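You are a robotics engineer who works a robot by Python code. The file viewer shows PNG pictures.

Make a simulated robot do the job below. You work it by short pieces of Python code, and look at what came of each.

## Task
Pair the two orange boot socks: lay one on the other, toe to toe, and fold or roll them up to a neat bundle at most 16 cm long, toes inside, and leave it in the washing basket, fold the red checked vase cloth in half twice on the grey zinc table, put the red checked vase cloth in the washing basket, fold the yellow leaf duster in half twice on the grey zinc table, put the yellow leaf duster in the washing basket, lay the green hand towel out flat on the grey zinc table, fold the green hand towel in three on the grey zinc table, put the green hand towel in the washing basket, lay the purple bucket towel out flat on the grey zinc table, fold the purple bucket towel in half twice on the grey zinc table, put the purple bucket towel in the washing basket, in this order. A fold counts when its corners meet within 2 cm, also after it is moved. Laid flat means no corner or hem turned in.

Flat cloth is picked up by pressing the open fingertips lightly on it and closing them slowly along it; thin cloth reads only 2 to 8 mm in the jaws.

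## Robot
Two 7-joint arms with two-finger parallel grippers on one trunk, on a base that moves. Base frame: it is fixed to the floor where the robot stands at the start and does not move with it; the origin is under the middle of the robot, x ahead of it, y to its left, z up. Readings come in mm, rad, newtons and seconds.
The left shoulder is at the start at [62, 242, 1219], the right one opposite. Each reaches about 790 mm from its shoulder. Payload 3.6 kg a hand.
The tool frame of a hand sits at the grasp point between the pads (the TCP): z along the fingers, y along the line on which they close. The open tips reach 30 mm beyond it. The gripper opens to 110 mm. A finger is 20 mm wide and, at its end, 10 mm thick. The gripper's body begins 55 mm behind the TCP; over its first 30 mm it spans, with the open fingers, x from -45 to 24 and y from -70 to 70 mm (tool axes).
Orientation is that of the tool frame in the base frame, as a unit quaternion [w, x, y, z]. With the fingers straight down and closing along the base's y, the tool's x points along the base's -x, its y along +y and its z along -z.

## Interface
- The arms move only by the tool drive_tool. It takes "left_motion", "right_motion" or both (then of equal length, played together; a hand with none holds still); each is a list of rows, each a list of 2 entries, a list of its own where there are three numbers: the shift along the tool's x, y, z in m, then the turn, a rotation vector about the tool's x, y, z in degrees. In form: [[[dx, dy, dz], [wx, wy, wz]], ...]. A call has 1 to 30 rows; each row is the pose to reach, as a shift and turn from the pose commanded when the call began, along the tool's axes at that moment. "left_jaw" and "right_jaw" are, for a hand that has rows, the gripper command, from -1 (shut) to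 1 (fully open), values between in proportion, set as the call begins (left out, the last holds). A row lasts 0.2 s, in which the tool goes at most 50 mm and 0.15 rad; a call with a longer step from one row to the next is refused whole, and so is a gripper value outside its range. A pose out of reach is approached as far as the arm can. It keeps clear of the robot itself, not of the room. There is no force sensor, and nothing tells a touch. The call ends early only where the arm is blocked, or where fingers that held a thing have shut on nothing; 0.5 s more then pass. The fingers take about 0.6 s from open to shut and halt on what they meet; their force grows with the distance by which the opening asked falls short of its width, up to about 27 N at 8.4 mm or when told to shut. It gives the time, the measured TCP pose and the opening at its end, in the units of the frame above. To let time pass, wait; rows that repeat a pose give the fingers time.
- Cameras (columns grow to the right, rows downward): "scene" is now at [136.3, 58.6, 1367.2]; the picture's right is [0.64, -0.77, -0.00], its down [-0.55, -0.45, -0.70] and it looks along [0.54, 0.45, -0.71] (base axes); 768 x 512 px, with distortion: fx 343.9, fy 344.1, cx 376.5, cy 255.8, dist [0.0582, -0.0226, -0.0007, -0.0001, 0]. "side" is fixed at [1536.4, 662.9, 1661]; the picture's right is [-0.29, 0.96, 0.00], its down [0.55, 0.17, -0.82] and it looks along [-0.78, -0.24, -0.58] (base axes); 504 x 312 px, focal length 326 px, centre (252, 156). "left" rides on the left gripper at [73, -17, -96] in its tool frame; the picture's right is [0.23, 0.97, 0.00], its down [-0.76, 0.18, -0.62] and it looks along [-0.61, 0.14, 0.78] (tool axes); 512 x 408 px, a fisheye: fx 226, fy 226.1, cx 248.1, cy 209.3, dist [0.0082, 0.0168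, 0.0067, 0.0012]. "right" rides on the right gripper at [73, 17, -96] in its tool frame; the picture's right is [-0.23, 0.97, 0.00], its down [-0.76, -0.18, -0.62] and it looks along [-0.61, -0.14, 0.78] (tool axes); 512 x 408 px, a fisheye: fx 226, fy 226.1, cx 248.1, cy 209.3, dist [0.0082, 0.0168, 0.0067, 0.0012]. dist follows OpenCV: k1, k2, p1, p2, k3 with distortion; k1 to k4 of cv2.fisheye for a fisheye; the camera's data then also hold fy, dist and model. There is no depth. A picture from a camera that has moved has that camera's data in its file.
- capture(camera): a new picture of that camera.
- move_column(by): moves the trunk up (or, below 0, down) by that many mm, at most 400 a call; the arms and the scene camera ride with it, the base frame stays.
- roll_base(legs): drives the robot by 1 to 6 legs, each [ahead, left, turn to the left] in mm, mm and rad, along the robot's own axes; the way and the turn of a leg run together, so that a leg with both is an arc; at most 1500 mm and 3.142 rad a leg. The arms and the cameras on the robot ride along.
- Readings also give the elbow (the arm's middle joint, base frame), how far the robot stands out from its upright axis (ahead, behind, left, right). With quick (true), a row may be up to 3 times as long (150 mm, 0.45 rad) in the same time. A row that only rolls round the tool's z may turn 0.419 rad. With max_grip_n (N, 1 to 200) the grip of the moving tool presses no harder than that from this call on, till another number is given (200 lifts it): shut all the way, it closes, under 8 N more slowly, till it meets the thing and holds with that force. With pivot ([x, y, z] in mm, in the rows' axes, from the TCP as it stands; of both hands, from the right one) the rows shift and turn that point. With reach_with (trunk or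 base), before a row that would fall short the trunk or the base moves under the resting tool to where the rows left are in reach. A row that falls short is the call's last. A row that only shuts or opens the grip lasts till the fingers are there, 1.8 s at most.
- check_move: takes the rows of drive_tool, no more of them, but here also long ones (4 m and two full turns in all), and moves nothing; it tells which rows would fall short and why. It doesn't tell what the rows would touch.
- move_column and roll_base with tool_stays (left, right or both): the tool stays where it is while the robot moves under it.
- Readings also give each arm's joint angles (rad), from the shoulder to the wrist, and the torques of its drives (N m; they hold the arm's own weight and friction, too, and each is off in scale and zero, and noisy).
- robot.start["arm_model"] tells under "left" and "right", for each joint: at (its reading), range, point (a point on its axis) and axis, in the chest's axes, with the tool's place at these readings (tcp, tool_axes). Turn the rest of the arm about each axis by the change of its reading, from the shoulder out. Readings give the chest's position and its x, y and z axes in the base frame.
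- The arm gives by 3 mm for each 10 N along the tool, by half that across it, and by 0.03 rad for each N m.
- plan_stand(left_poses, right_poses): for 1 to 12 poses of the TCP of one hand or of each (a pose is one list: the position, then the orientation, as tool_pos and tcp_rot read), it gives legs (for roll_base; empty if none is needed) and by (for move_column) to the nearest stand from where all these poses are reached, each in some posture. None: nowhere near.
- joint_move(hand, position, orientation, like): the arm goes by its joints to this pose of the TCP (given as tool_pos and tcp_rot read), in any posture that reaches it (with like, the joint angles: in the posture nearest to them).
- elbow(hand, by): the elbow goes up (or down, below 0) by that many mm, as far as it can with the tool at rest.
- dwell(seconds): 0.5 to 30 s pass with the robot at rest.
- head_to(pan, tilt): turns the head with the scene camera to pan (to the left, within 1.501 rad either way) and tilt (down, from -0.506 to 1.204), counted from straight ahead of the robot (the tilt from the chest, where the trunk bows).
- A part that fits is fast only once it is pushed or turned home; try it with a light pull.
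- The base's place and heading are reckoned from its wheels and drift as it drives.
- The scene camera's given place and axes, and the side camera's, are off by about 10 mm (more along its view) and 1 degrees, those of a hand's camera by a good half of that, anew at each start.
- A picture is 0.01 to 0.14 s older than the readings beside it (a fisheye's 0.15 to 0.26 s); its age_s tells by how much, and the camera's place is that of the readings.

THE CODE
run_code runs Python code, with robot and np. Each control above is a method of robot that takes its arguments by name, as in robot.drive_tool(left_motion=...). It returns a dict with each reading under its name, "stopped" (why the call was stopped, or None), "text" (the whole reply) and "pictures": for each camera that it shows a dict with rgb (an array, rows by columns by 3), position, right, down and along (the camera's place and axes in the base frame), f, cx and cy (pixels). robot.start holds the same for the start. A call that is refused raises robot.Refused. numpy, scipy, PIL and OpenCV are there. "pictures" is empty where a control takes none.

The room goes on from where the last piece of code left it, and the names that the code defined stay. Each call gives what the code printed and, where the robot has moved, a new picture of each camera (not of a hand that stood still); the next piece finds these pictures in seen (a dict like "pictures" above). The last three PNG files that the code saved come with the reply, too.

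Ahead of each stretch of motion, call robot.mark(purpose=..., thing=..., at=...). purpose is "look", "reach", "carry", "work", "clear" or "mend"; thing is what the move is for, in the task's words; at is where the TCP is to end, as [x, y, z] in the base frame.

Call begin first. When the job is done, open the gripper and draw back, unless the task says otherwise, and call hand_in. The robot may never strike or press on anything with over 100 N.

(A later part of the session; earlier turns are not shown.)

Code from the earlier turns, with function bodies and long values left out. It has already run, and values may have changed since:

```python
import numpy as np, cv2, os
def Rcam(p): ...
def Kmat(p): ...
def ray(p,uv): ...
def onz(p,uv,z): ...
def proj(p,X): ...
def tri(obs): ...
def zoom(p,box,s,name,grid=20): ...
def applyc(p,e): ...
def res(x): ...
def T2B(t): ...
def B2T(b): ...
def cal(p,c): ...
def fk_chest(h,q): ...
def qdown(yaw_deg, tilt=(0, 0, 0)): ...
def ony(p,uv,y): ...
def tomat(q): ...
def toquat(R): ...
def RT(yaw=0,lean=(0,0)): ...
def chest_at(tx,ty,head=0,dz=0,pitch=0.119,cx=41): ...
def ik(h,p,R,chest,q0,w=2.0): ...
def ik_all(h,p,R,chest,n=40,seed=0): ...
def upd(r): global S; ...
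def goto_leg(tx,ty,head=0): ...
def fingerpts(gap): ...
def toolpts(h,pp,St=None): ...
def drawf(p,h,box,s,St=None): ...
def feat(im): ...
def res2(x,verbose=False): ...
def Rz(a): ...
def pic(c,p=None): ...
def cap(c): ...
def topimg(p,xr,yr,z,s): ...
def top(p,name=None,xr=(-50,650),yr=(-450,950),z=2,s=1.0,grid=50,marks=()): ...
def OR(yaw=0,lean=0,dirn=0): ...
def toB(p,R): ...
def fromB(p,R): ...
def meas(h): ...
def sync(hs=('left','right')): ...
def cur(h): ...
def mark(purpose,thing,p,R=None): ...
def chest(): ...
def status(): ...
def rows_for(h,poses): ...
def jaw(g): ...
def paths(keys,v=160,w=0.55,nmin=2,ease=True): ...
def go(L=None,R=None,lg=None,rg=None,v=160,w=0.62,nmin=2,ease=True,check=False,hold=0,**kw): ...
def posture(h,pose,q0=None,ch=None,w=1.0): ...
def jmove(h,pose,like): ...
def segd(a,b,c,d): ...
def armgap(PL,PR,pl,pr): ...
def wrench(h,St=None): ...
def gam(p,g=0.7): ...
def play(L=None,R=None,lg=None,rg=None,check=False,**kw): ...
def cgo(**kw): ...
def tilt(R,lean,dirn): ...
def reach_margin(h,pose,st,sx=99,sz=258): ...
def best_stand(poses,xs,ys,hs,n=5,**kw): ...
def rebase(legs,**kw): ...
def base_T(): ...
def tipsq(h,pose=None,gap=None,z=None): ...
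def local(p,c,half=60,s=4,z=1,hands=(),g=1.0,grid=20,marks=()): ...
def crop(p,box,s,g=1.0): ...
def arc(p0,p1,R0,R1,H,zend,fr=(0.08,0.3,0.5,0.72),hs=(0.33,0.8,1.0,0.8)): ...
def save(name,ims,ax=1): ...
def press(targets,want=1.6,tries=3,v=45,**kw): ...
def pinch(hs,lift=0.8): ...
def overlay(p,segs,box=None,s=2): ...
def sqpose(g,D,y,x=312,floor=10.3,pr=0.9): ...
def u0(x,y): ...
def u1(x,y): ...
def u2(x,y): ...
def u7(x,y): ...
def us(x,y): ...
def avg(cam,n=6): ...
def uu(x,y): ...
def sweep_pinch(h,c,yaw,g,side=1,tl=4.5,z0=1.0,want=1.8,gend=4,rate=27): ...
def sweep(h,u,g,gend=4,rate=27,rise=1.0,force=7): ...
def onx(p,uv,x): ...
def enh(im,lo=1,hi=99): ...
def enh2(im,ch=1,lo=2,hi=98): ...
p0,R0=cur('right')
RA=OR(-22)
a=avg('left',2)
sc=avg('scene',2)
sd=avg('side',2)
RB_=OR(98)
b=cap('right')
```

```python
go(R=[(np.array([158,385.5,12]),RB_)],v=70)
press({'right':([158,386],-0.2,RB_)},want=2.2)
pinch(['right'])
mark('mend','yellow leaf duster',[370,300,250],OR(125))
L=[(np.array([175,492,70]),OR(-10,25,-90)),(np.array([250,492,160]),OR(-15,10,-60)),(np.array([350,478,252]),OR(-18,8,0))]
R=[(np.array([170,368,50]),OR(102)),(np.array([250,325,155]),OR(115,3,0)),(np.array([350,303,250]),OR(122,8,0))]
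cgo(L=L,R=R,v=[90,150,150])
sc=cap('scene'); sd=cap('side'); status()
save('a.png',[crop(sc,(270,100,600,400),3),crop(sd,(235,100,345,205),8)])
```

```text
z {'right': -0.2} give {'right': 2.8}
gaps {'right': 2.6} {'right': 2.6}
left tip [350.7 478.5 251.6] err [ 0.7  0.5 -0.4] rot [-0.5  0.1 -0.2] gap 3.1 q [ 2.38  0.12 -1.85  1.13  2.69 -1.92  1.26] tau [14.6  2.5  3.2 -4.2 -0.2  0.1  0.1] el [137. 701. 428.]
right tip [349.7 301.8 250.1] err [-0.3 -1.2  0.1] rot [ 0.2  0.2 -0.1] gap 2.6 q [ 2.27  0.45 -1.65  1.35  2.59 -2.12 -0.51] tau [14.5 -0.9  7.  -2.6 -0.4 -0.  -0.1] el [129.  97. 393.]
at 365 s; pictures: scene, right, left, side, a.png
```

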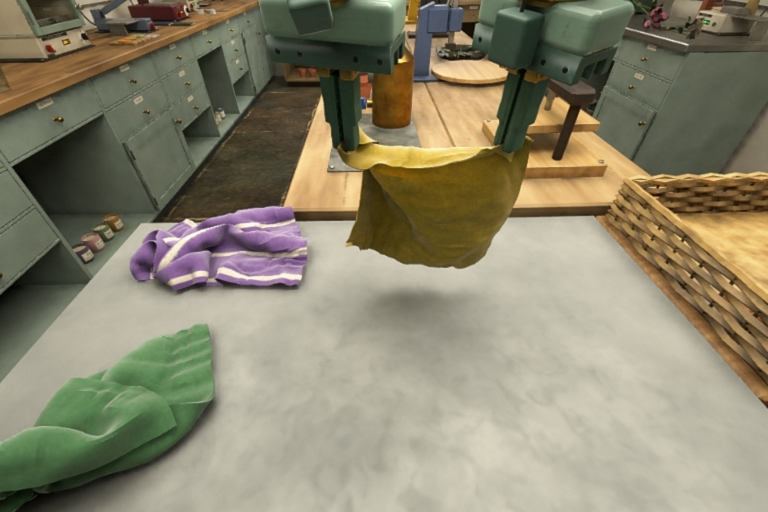

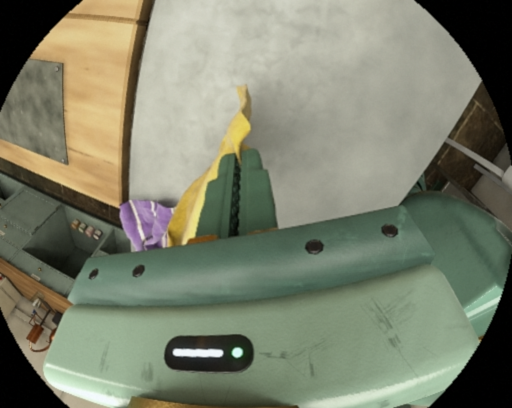

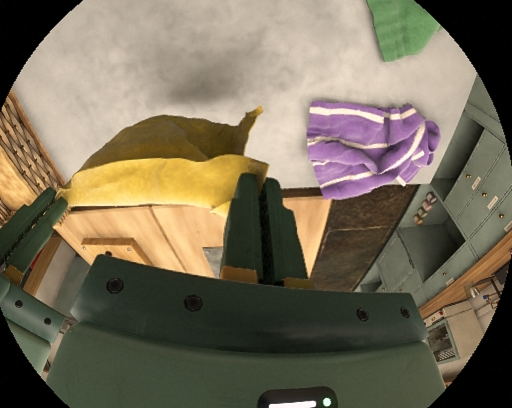

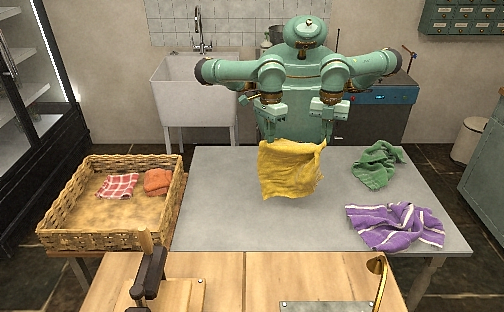

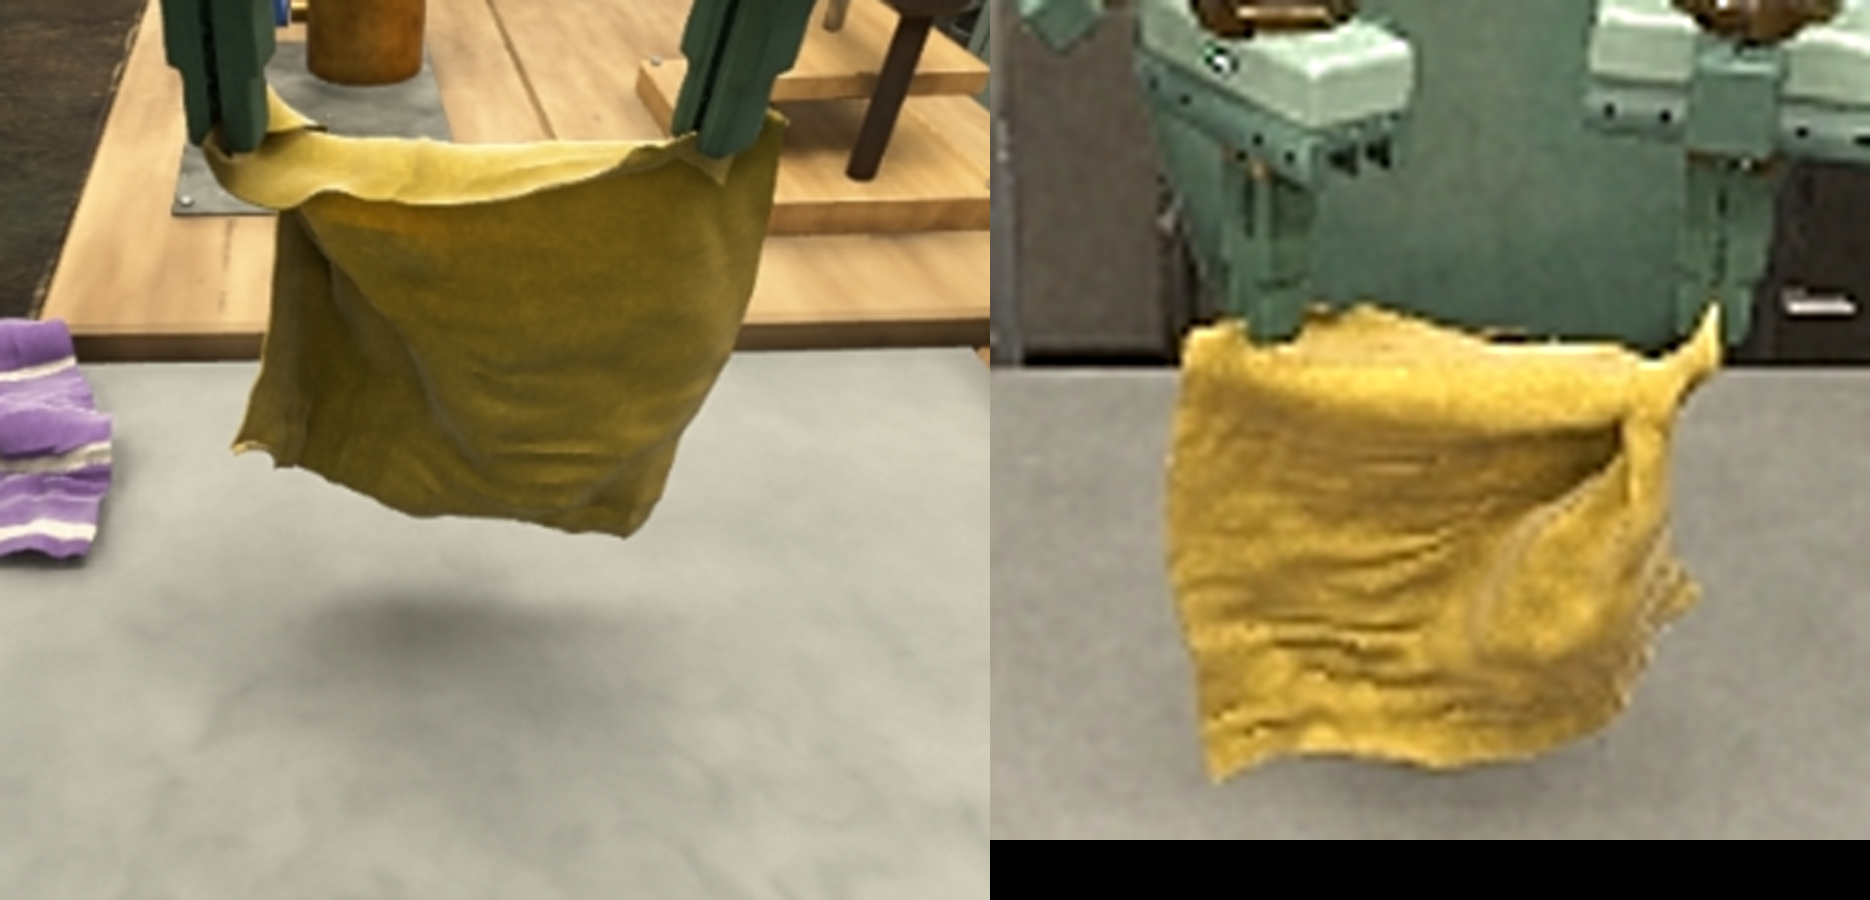

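```python
cgo(L=[(np.array([372,492,252]),OR(42,8,0))],R=[(np.array([372,300,250]),OR(108,8,0))],v=100,w=0.6)
robot.dwell(seconds=0.6)
sc=cap('scene'); sd=cap('side'); a=cap('left'); status()
save('a.png',[crop(sc,(270,100,600,400),3),crop(sd,(235,100,345,205),8)])
```

```text
left tip [371.7 488.  251.4] err [-0.3 -4.  -0.6] rot [-0.9  0.3 -0.9] gap 3.4 q [ 2.32  0.12 -1.79  1.03  2.66 -1.98  2.26] tau [15.1  6.7  1.4 -5.6 -1.6 -2.3  0.5] el [146. 698. 413.]
right tip [372.2 303.7 249.6] err [ 0.2  3.7 -0.4] rot [ 1.  -0.1  0.2] gap 2.6 q [ 2.27  0.4  -1.69  1.23  2.58 -2.07 -0.37] tau [15.5  5.2  3.8 -3.9 -2.  -2.   0. ] el [133. 111. 395.]
at 372 s; pictures: scene, right, left, side, a.png
```

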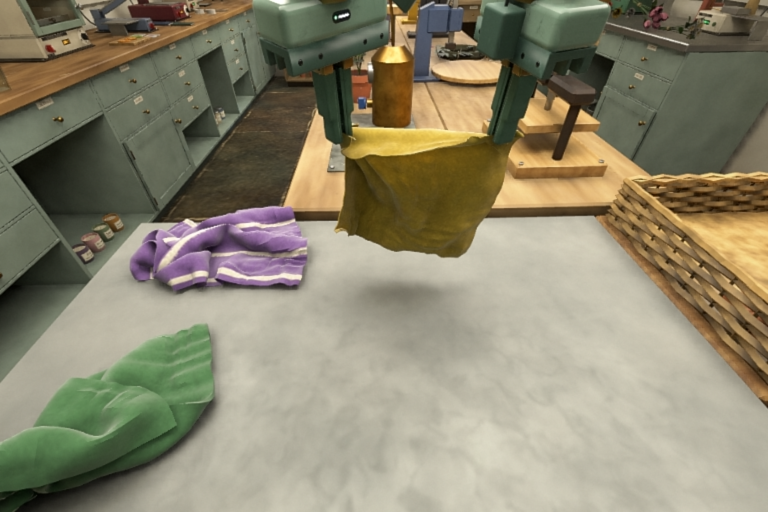

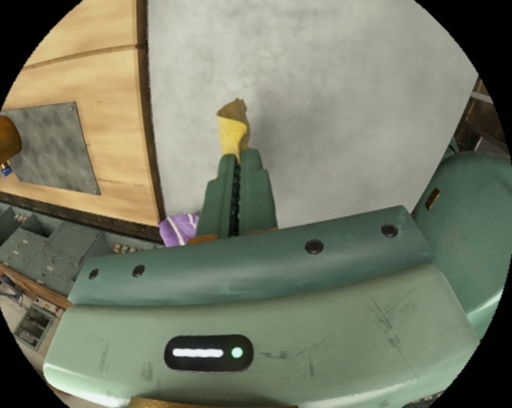

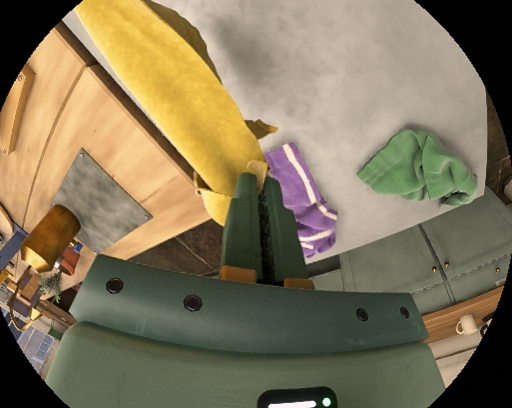

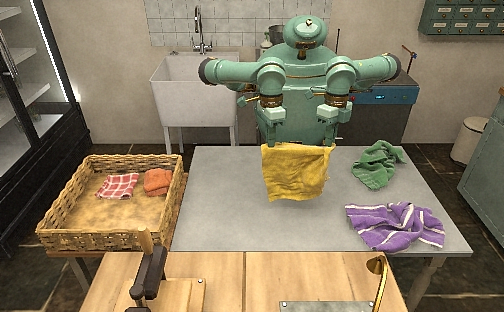

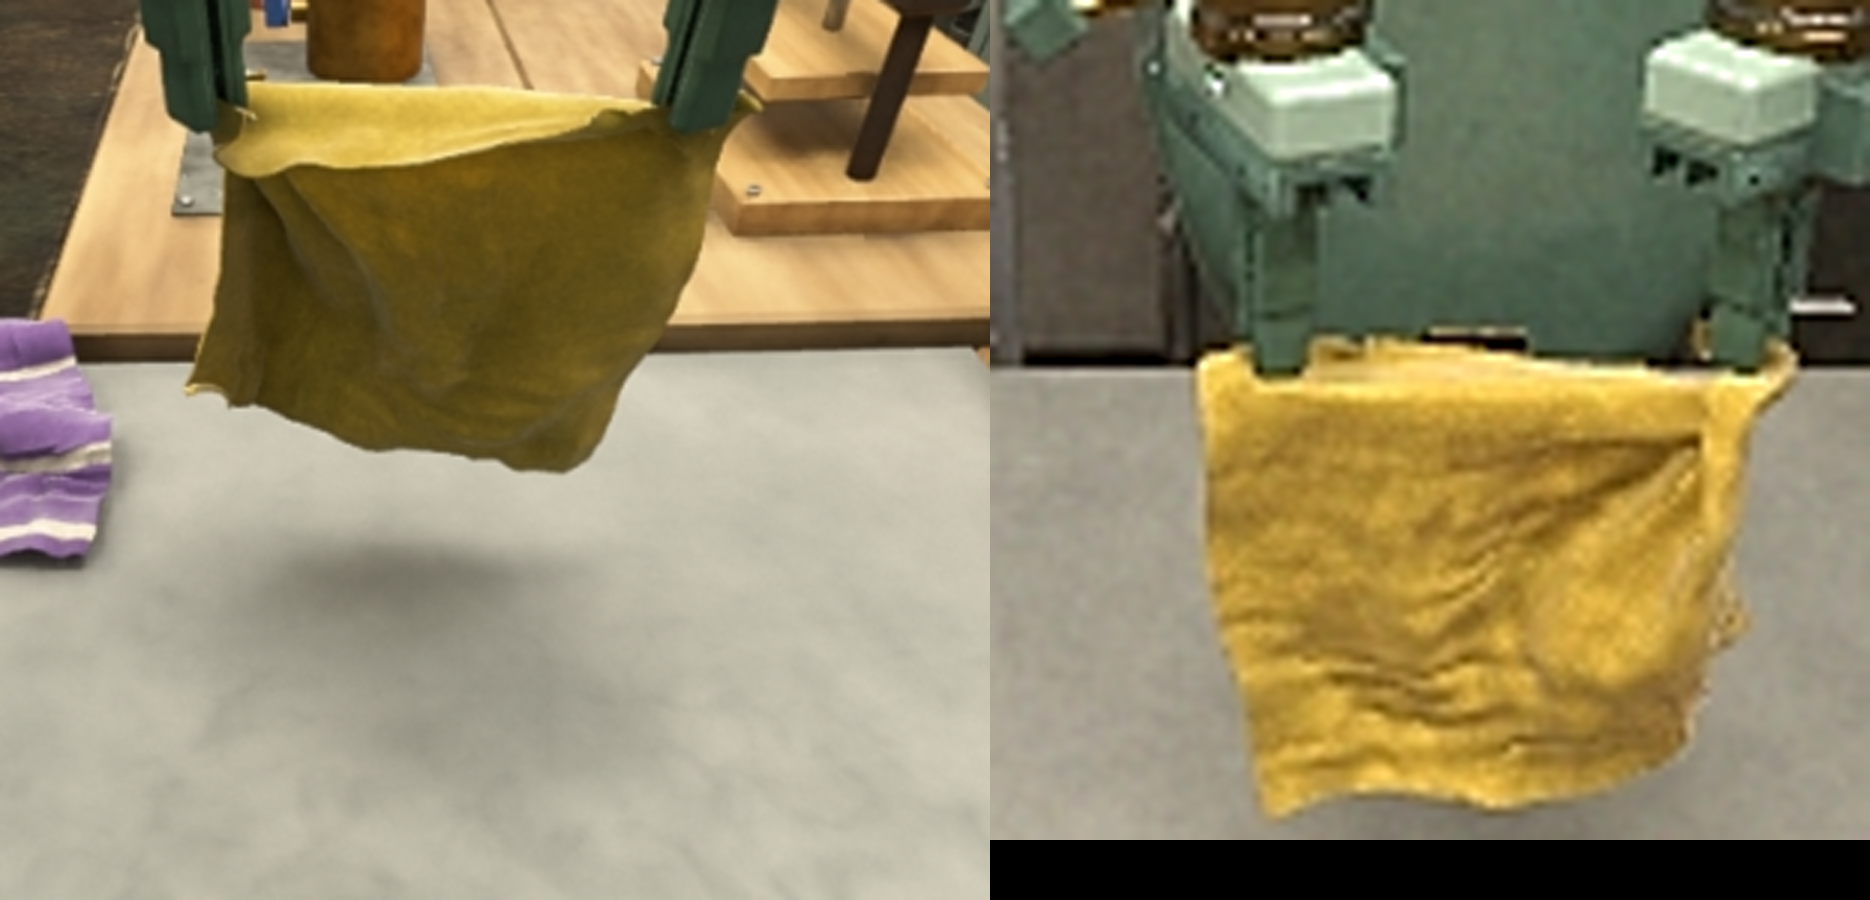

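```python
print('C3',tri([(sc,(333,230)),(a,(279,129))]),tri([(sc,(333,230)),(sd,(330,178))]))
print('C4',tri([(sc,(458,257)),(sd,(270,201.5))]))
print('mid',tri([(sc,(392,250)),(sd,(298,200.5))]))
go(L=[(np.array([372,486.5,252]),OR(42,8,0))],R=[(np.array([372,305.5,250]),OR(108,8,0))],v=60)
status()
a=avg('left',3); save('a.png',[crop(a,(130,80,320,250),5)])
```

```text
C3 (array([364.73766237, 502.39818402, 126.91008364]), [0.14662874214947325, 0.14662874214954058]) (array([377.19668136, 506.4189513 , 118.59090682]), [2.2302995139227906, 2.2302995139226707])
C4 (array([405.05756722, 312.50319306,  40.16740262]), [0.27508489193059876, 0.27508489193058727])
mid (array([411.52844626, 411.79603605,  50.4517572 ]), [6.562461117876213, 6.562461117876185])
left tip [372.4 485.  251.5] err [ 0.4 -1.5 -0.5] rot [-0.6  0.3 -0.1] gap 3.1 q [ 2.32  0.1  -1.8   1.    2.67 -1.99  2.27] tau [15.3  4.2  2.6 -4.8 -0.8 -1.   0.3] el [146. 692. 412.]
right tip [372.3 306.5 249.1] err [ 0.3  1.  -0.9] rot [ 0.6 -0.   0.1] gap 2.6 q [ 2.27  0.39 -1.7   1.22  2.58 -2.07 -0.36] tau [15.5  2.3  4.8 -3.2 -1.  -1.   0. ] el [134. 115. 396.]
at 373 s; pictures: scene, right, side, a.png
```

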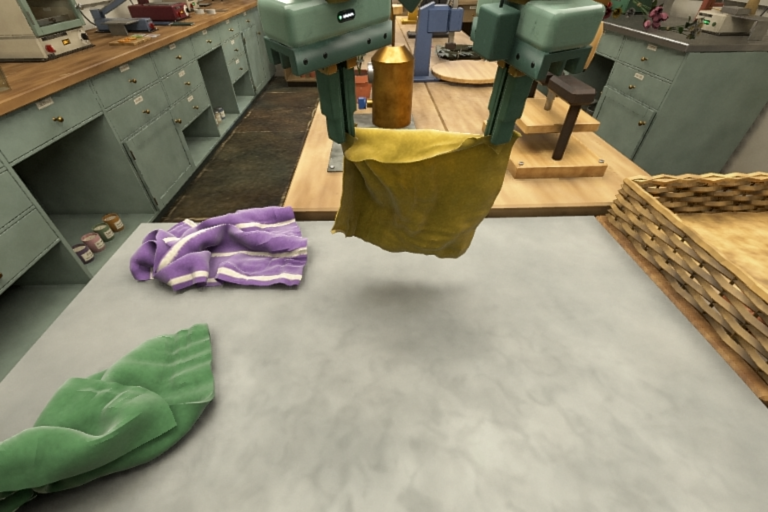

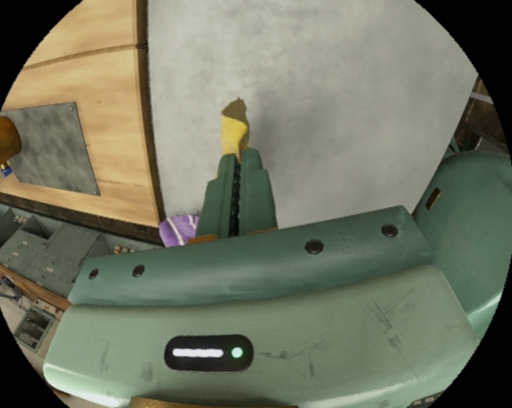

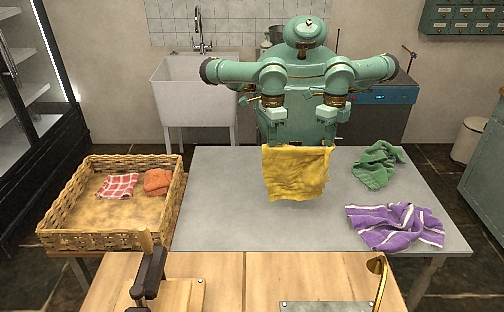

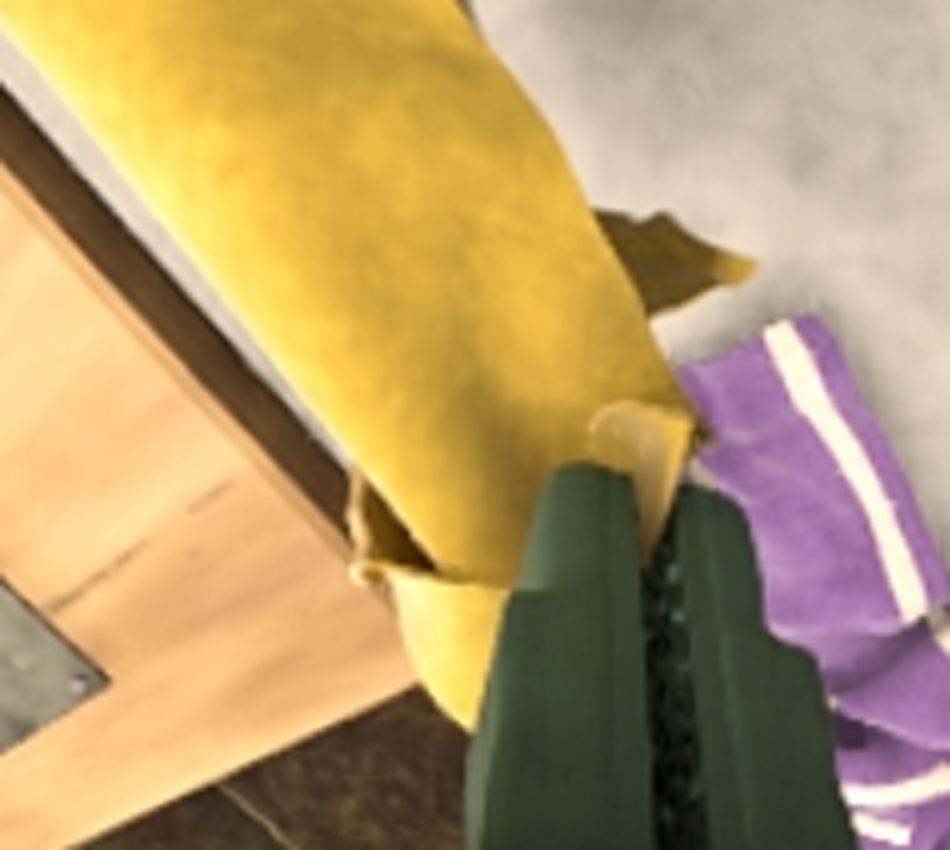

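```python
X=[(350,218,30,8),(300,168,15,8),(235,105,0,8),(170,45,-12,8),(135,14,-15,8),(126,7,-15,8)]
L=[(np.array([x,484,z+1.5]),OR(yw,l,0)) for x,z,yw,l in X]; R=[(np.array([x,309,z]),OR(108+(42-yw)*0.4,l,0)) for x,z,yw,l in X]
mark('mend','yellow leaf duster',[126,309,7],R[-1][1])
cgo(L=L,R=R,v=[110,130,130,130,100,60])
pl,Rl=cur('left')
play(L=[(pl+[0,0,3],Rl)],lg=40,max_grip_n=200)
cgo(L=[(pl+[0,5,45],Rl),(np.array([140,570,80]),OR(-40,4,0))],v=[90,160])
sc=avg('scene',2); sd=avg('side',3); a=avg('left',2); status()
save('a.png',[top(sc,xr=(30,430),yr=(200,650),z=3,s=2.2,grid=50),top(sd,xr=(30,430),yr=(200,650),z=3,s=2.2,grid=50)])
```

```text
left tip [140.6 571.2  79.3] err [ 0.6  1.2 -0.7] rot [-0.3  0.1 -0.1] gap 39.8 q [ 2.03  0.67 -1.66  2.36  2.24 -1.79  1.55] tau [10.8  0.   4.  -1.5  0.  -0.1  0.1] el [130. 861. 321.]
right tip [125.6 308.8   6.6] err [-0.4 -0.2 -0.4] rot [ 0.3  0.3 -0.1] gap 2.3 q [ 1.88  0.71 -1.82  2.49  1.86 -1.71  0.03] tau [10.4 -1.   5.7  0.1 -0.3 -0.1 -0. ] el [121.  24. 277.]
at 380 s; pictures: scene, right, left, side, a.png
```

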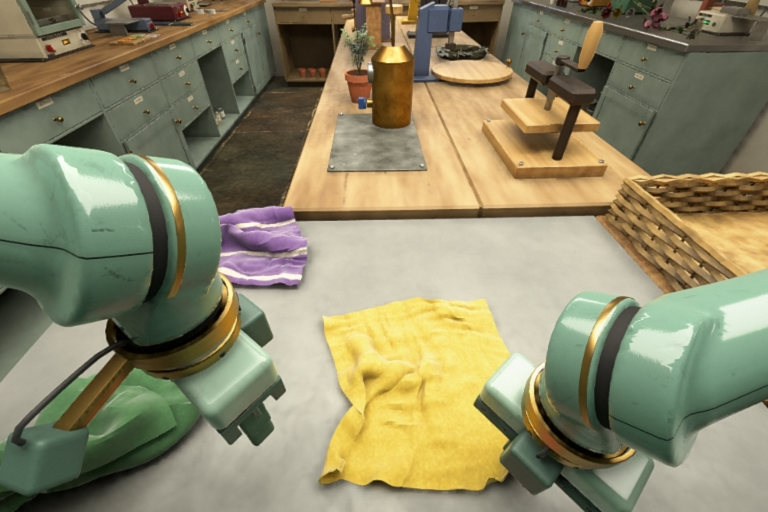

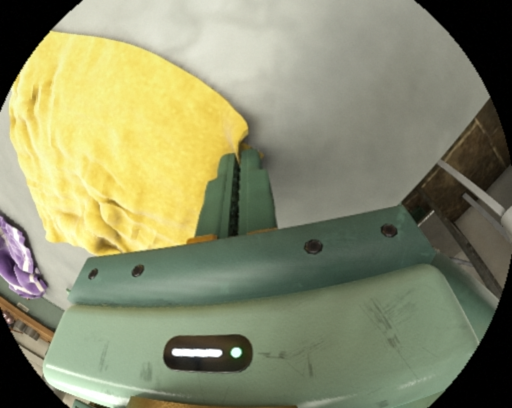

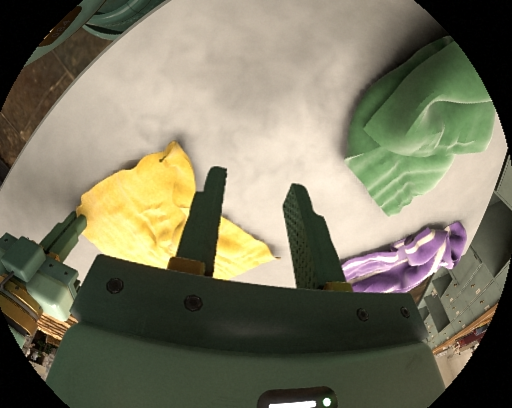

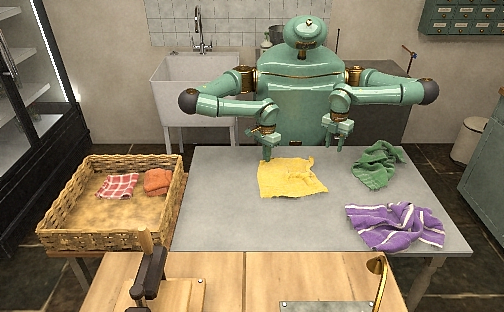

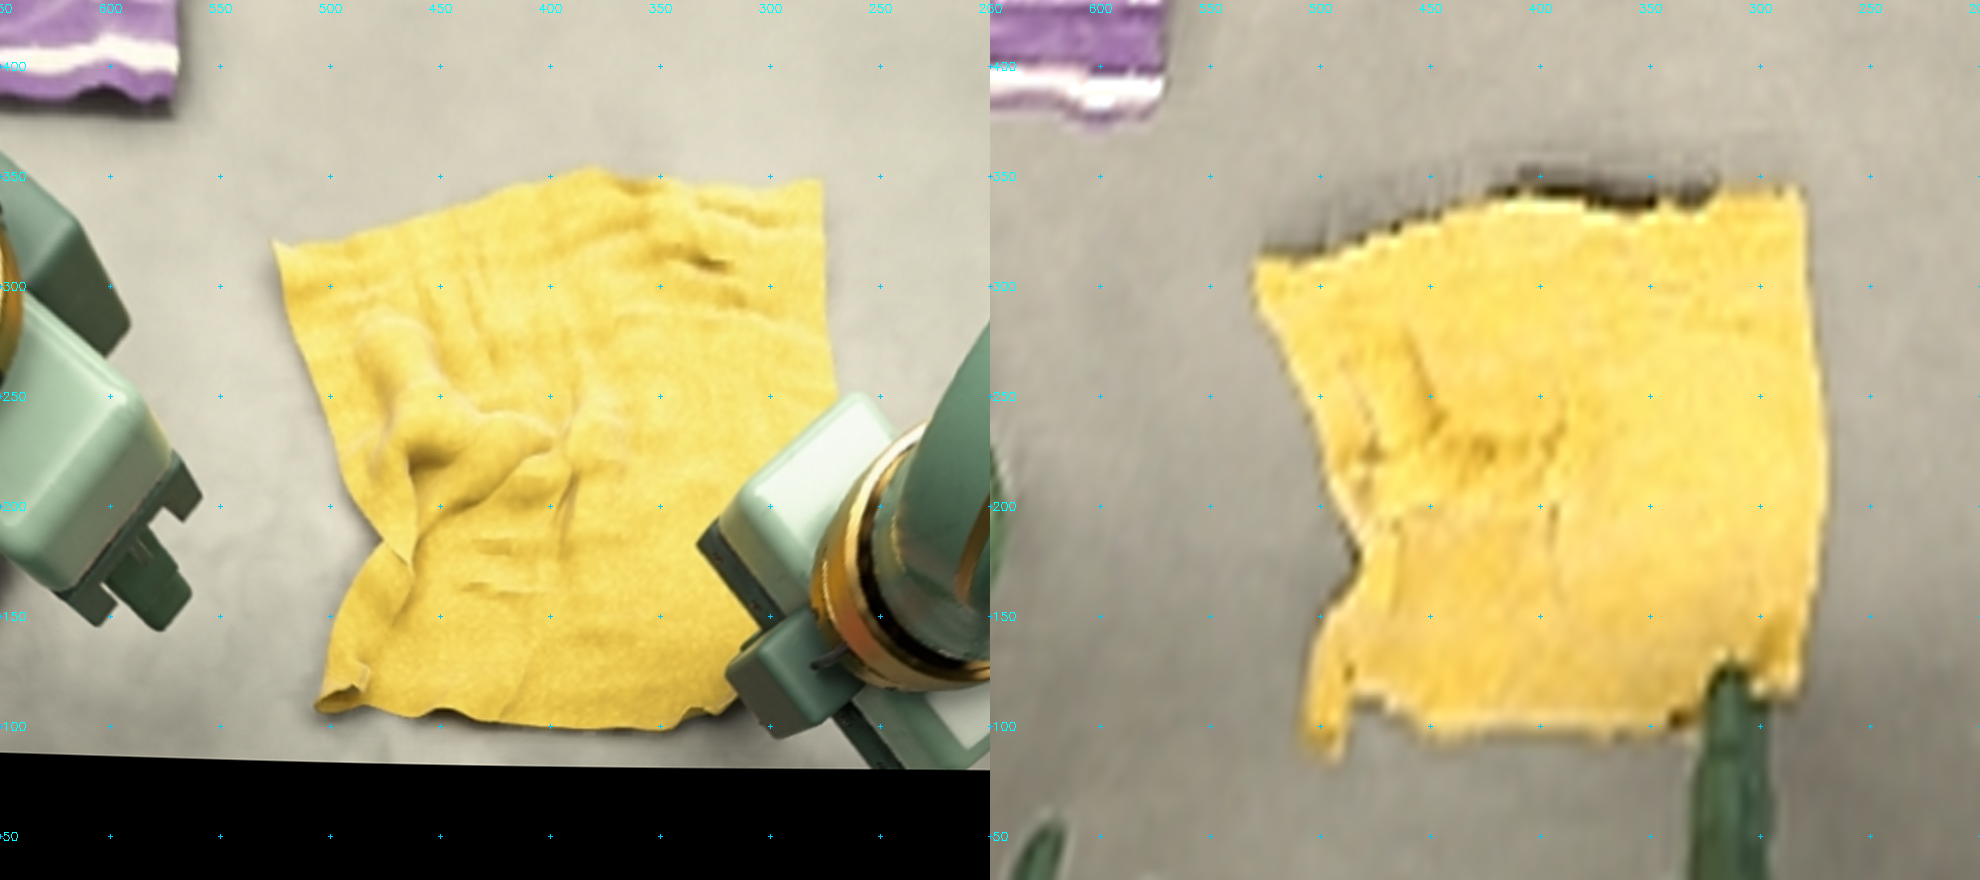

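```python
sc=avg('scene',6); a=avg('left',6)
save('a.png',[enh(crop(sc,(305,330,445,500),7))])
save('b.png',[enh(crop(a,(120,130,290,290),7))])
```

```text
at 380 s; pictures: a.png, b.png
```

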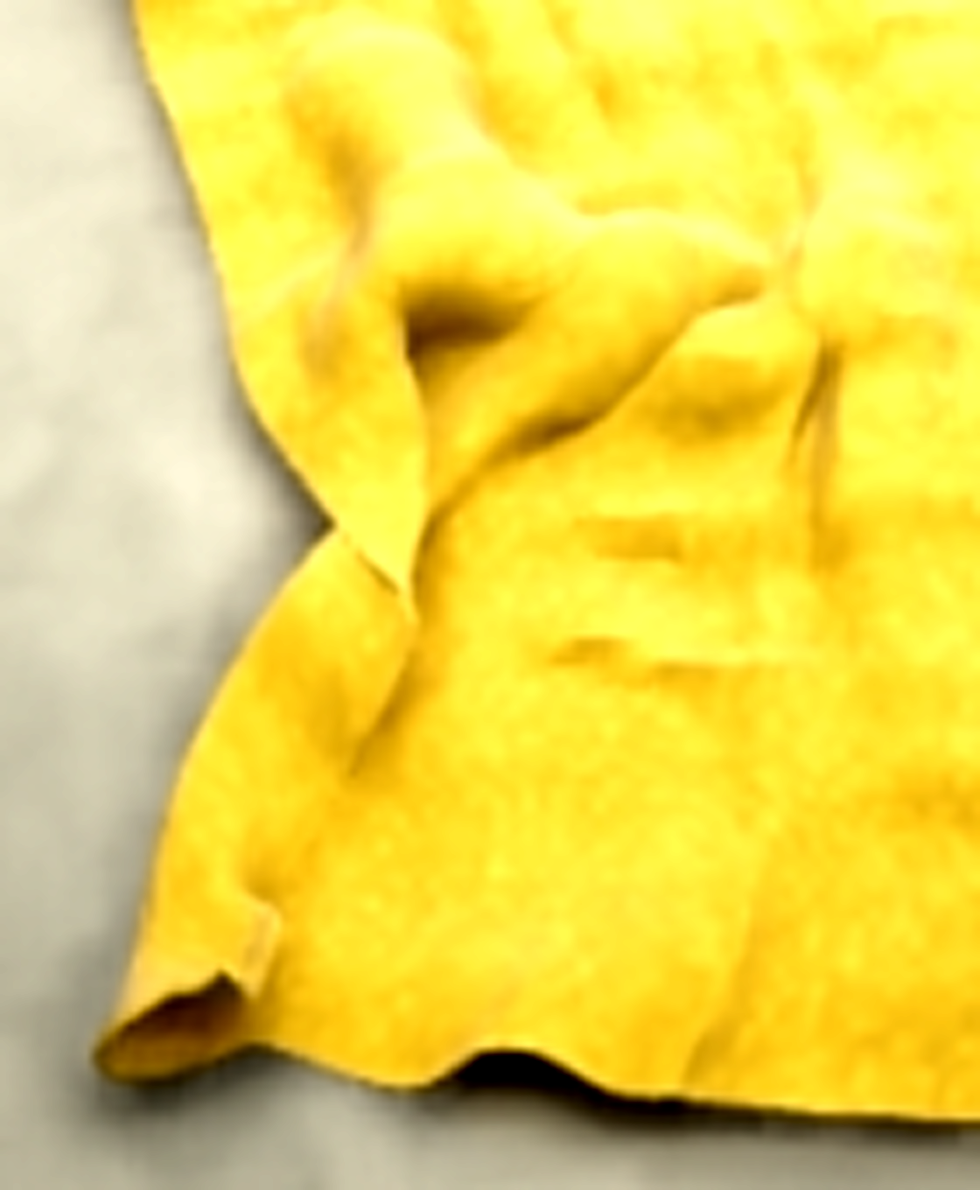

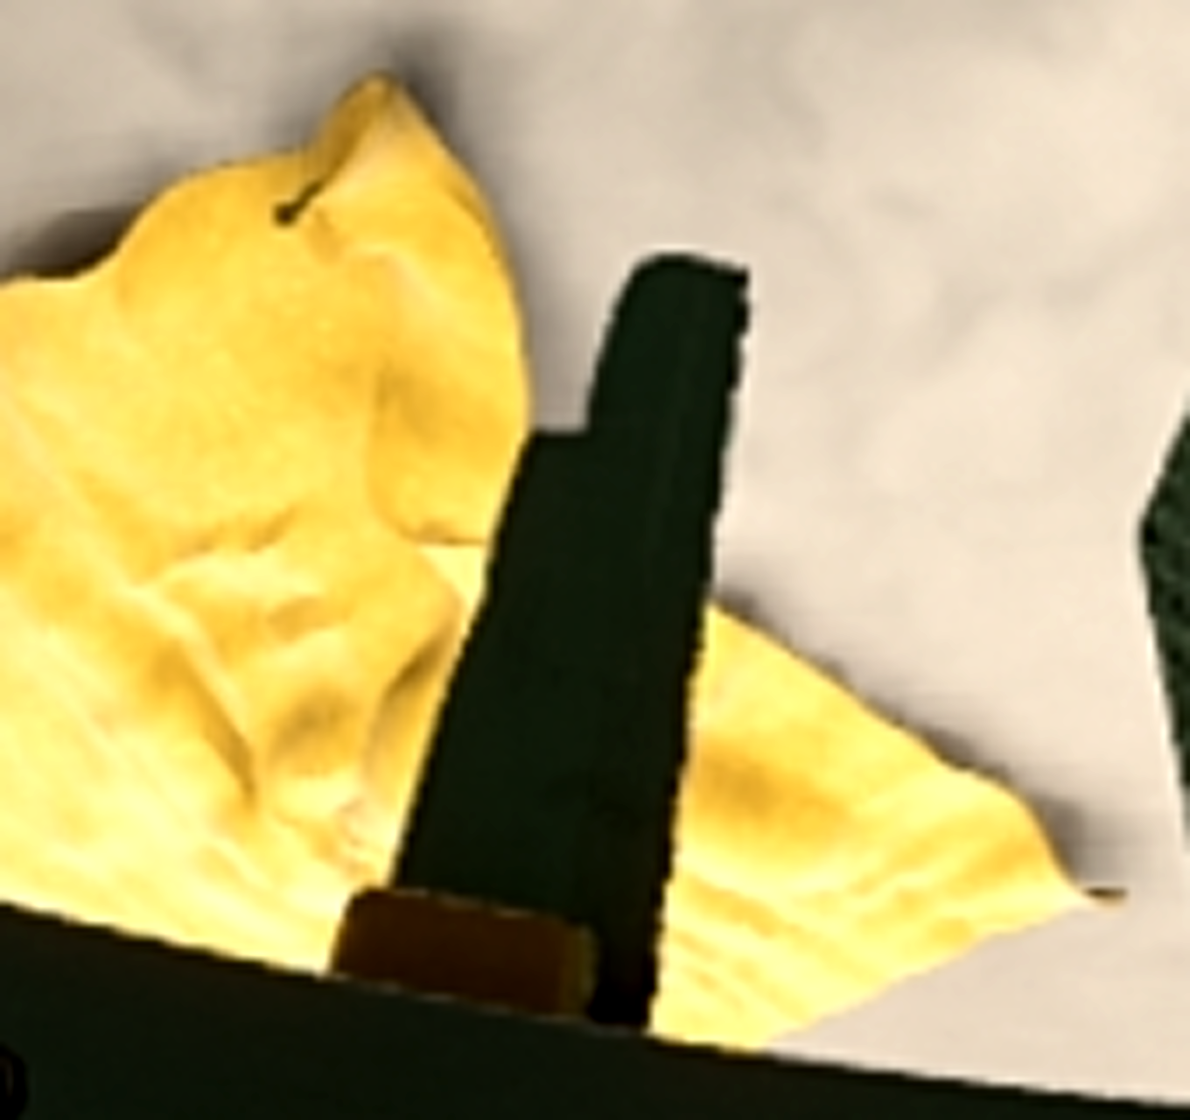

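```python
RA=OR(-5)
mark('mend','yellow leaf duster',[190,478,34],RA)
cgo(L=[(np.array([175,510,62]),OR(-15,2,0)),(np.array([196,482,36]),RA)],lg=60,v=[150,100])
a=avg('left',6); sc=avg('scene',3); status()
save('a.png',[enh(crop(a,(170,20,330,200),6))])
save('b.png',[enh(local(a,(170,465),80,6,4))])
```

```text
left tip [196.7 482.3  35. ] err [ 0.7  0.3 -1. ] rot [-0.4  0.2  0.1] gap 59.8 q [ 1.96  0.34 -1.77  1.95  2.17 -1.64  2.  ] tau [12.2  1.1  5.1 -0.3 -0.1  0.2 -0. ] el [173. 767. 308.]
right tip [125.7 308.8   6.7] err [-0.3 -0.2 -0.3] rot [ 0.3  0.3 -0.1] gap 2.3 q [ 1.88  0.71 -1.82  2.49  1.86 -1.71  0.03] tau [ 9.7 -0.   5.8  0.2 -0.3 -0.  -0.1] el [121.  24. 277.]
at 381 s; pictures: scene, left, side, a.png, b.png
```

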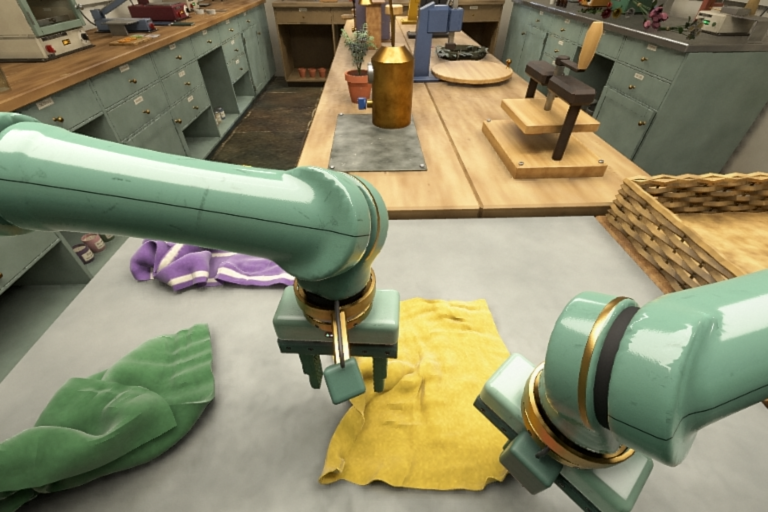

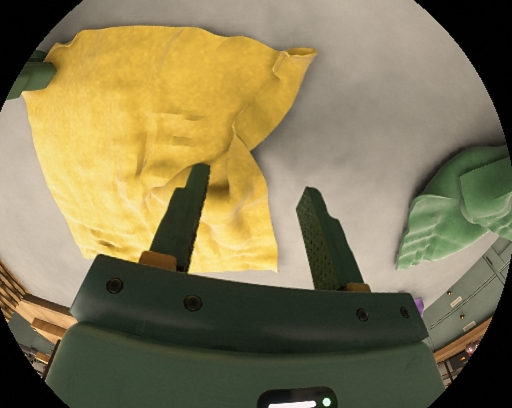

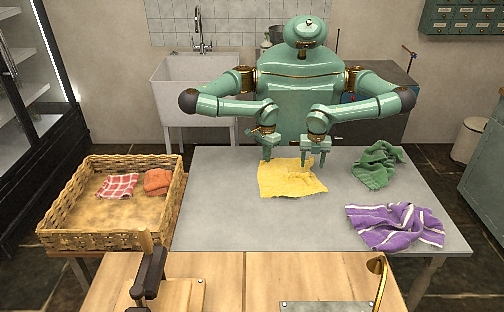

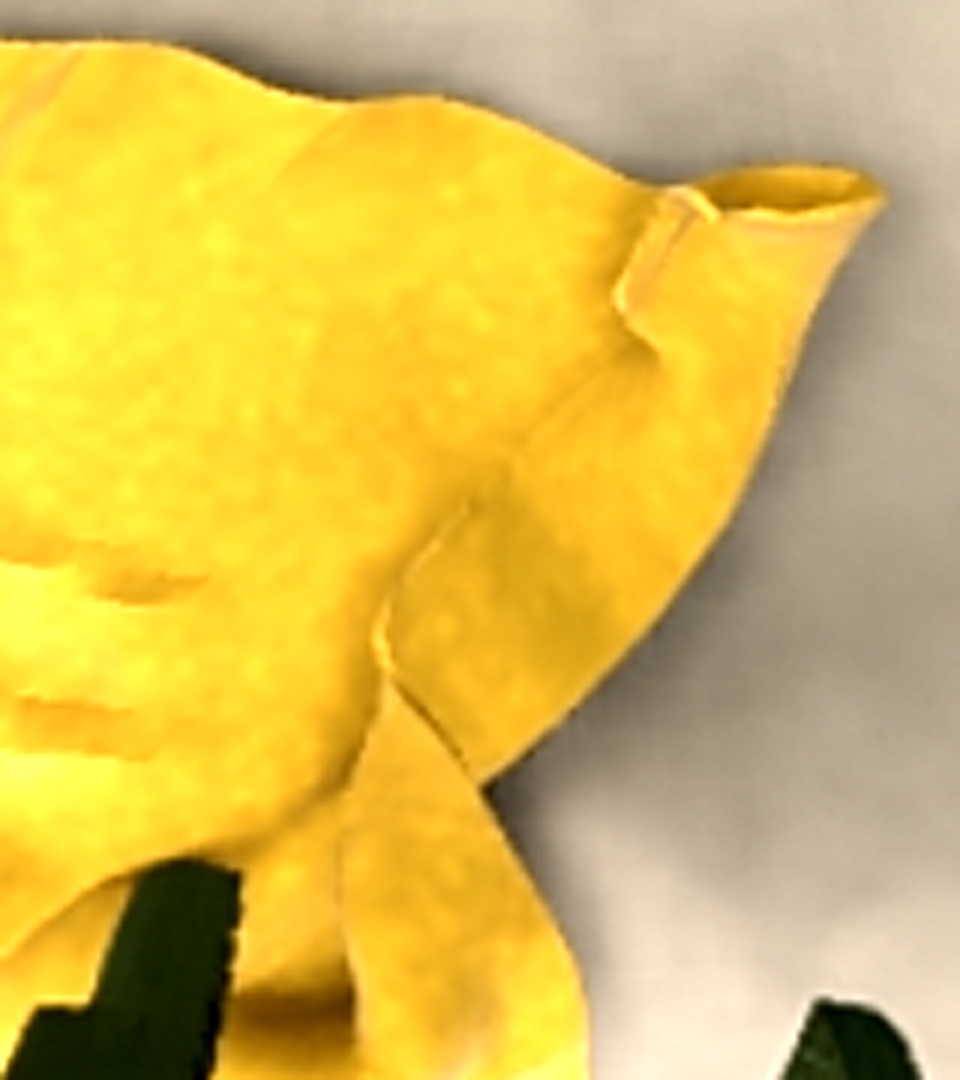

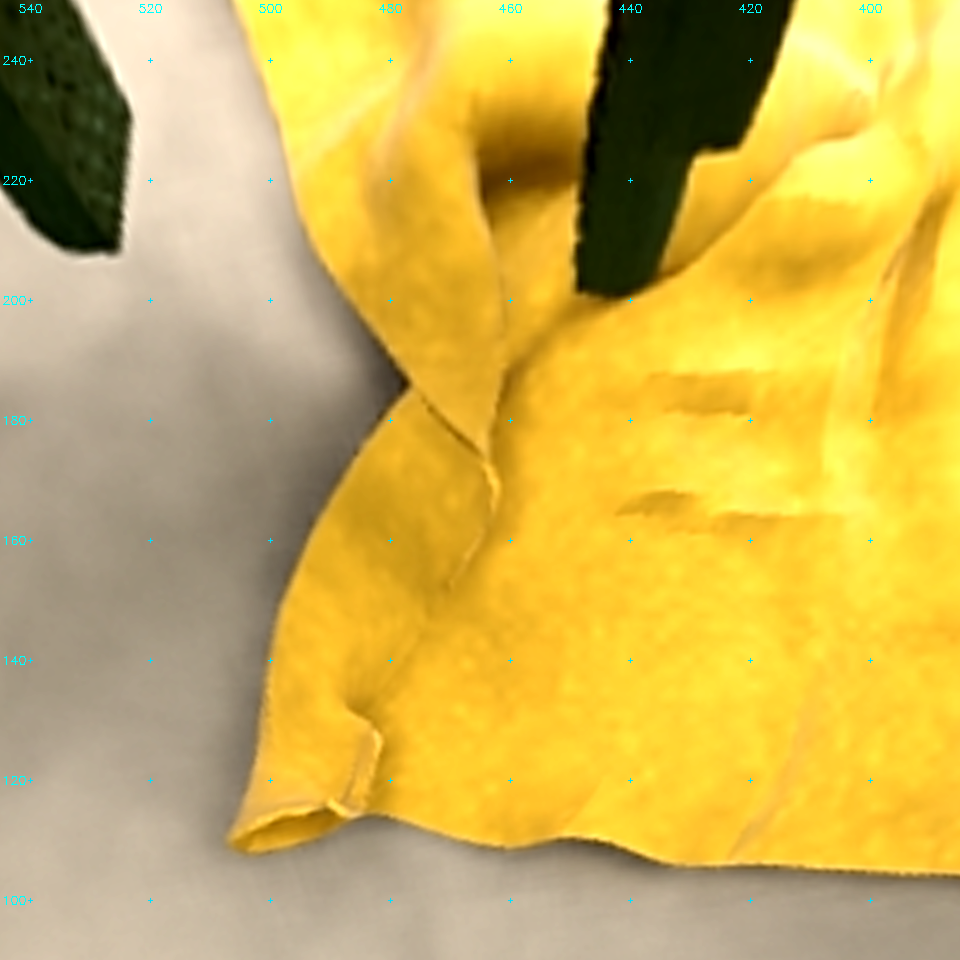

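```python
RW=OR(-5,1.0,85)
mark('mend','yellow leaf duster',[182,492,2],RW)
cgo(L=[(np.array([178,444,26]),RW)],lg=0,v=110,max_grip_n=200)
press({'left':([177,443],0.8,RW)},want=1.6)
p,R=cur('left'); u=np.array([0.087,0.996,0])
play(L=[(p+u*d+[0,0,0.6*d/48],RW) for d in (12,26,40,48)],lg=104,max_grip_n=20)
a=avg('left',3); sc=avg('scene',3); sd=avg('side',3); status()
save('a.png',[top(sc,xr=(30,430),yr=(200,650),z=3,s=2.2,grid=50),top(a,xr=(30,430),yr=(200,650),z=3,s=2.2,grid=50)])
```

```text
z {'left': 0.8} give {'left': 1.7}
left tip [181.  490.9   2.5] err [-0.2  0.1  1.1] rot [-0.5 -0.1 -0.4] gap 104.0 q [ 1.91  0.35 -1.82  2.01  2.06 -1.61  2.04] tau [11.1  1.1  3.6  0.4  0.  -0.   0. ] el [174. 770. 290.]
right tip [125.5 308.8   6.6] err [-0.5 -0.2 -0.4] rot [ 0.3  0.3 -0.1] gap 2.3 q [ 1.88  0.71 -1.82  2.48  1.85 -1.71  0.02] tau [10.4 -0.9  5.9 -0.2 -0.3 -0.1  0. ] el [121.  24. 277.]
at 385 s; pictures: scene, left, side, a.png
```

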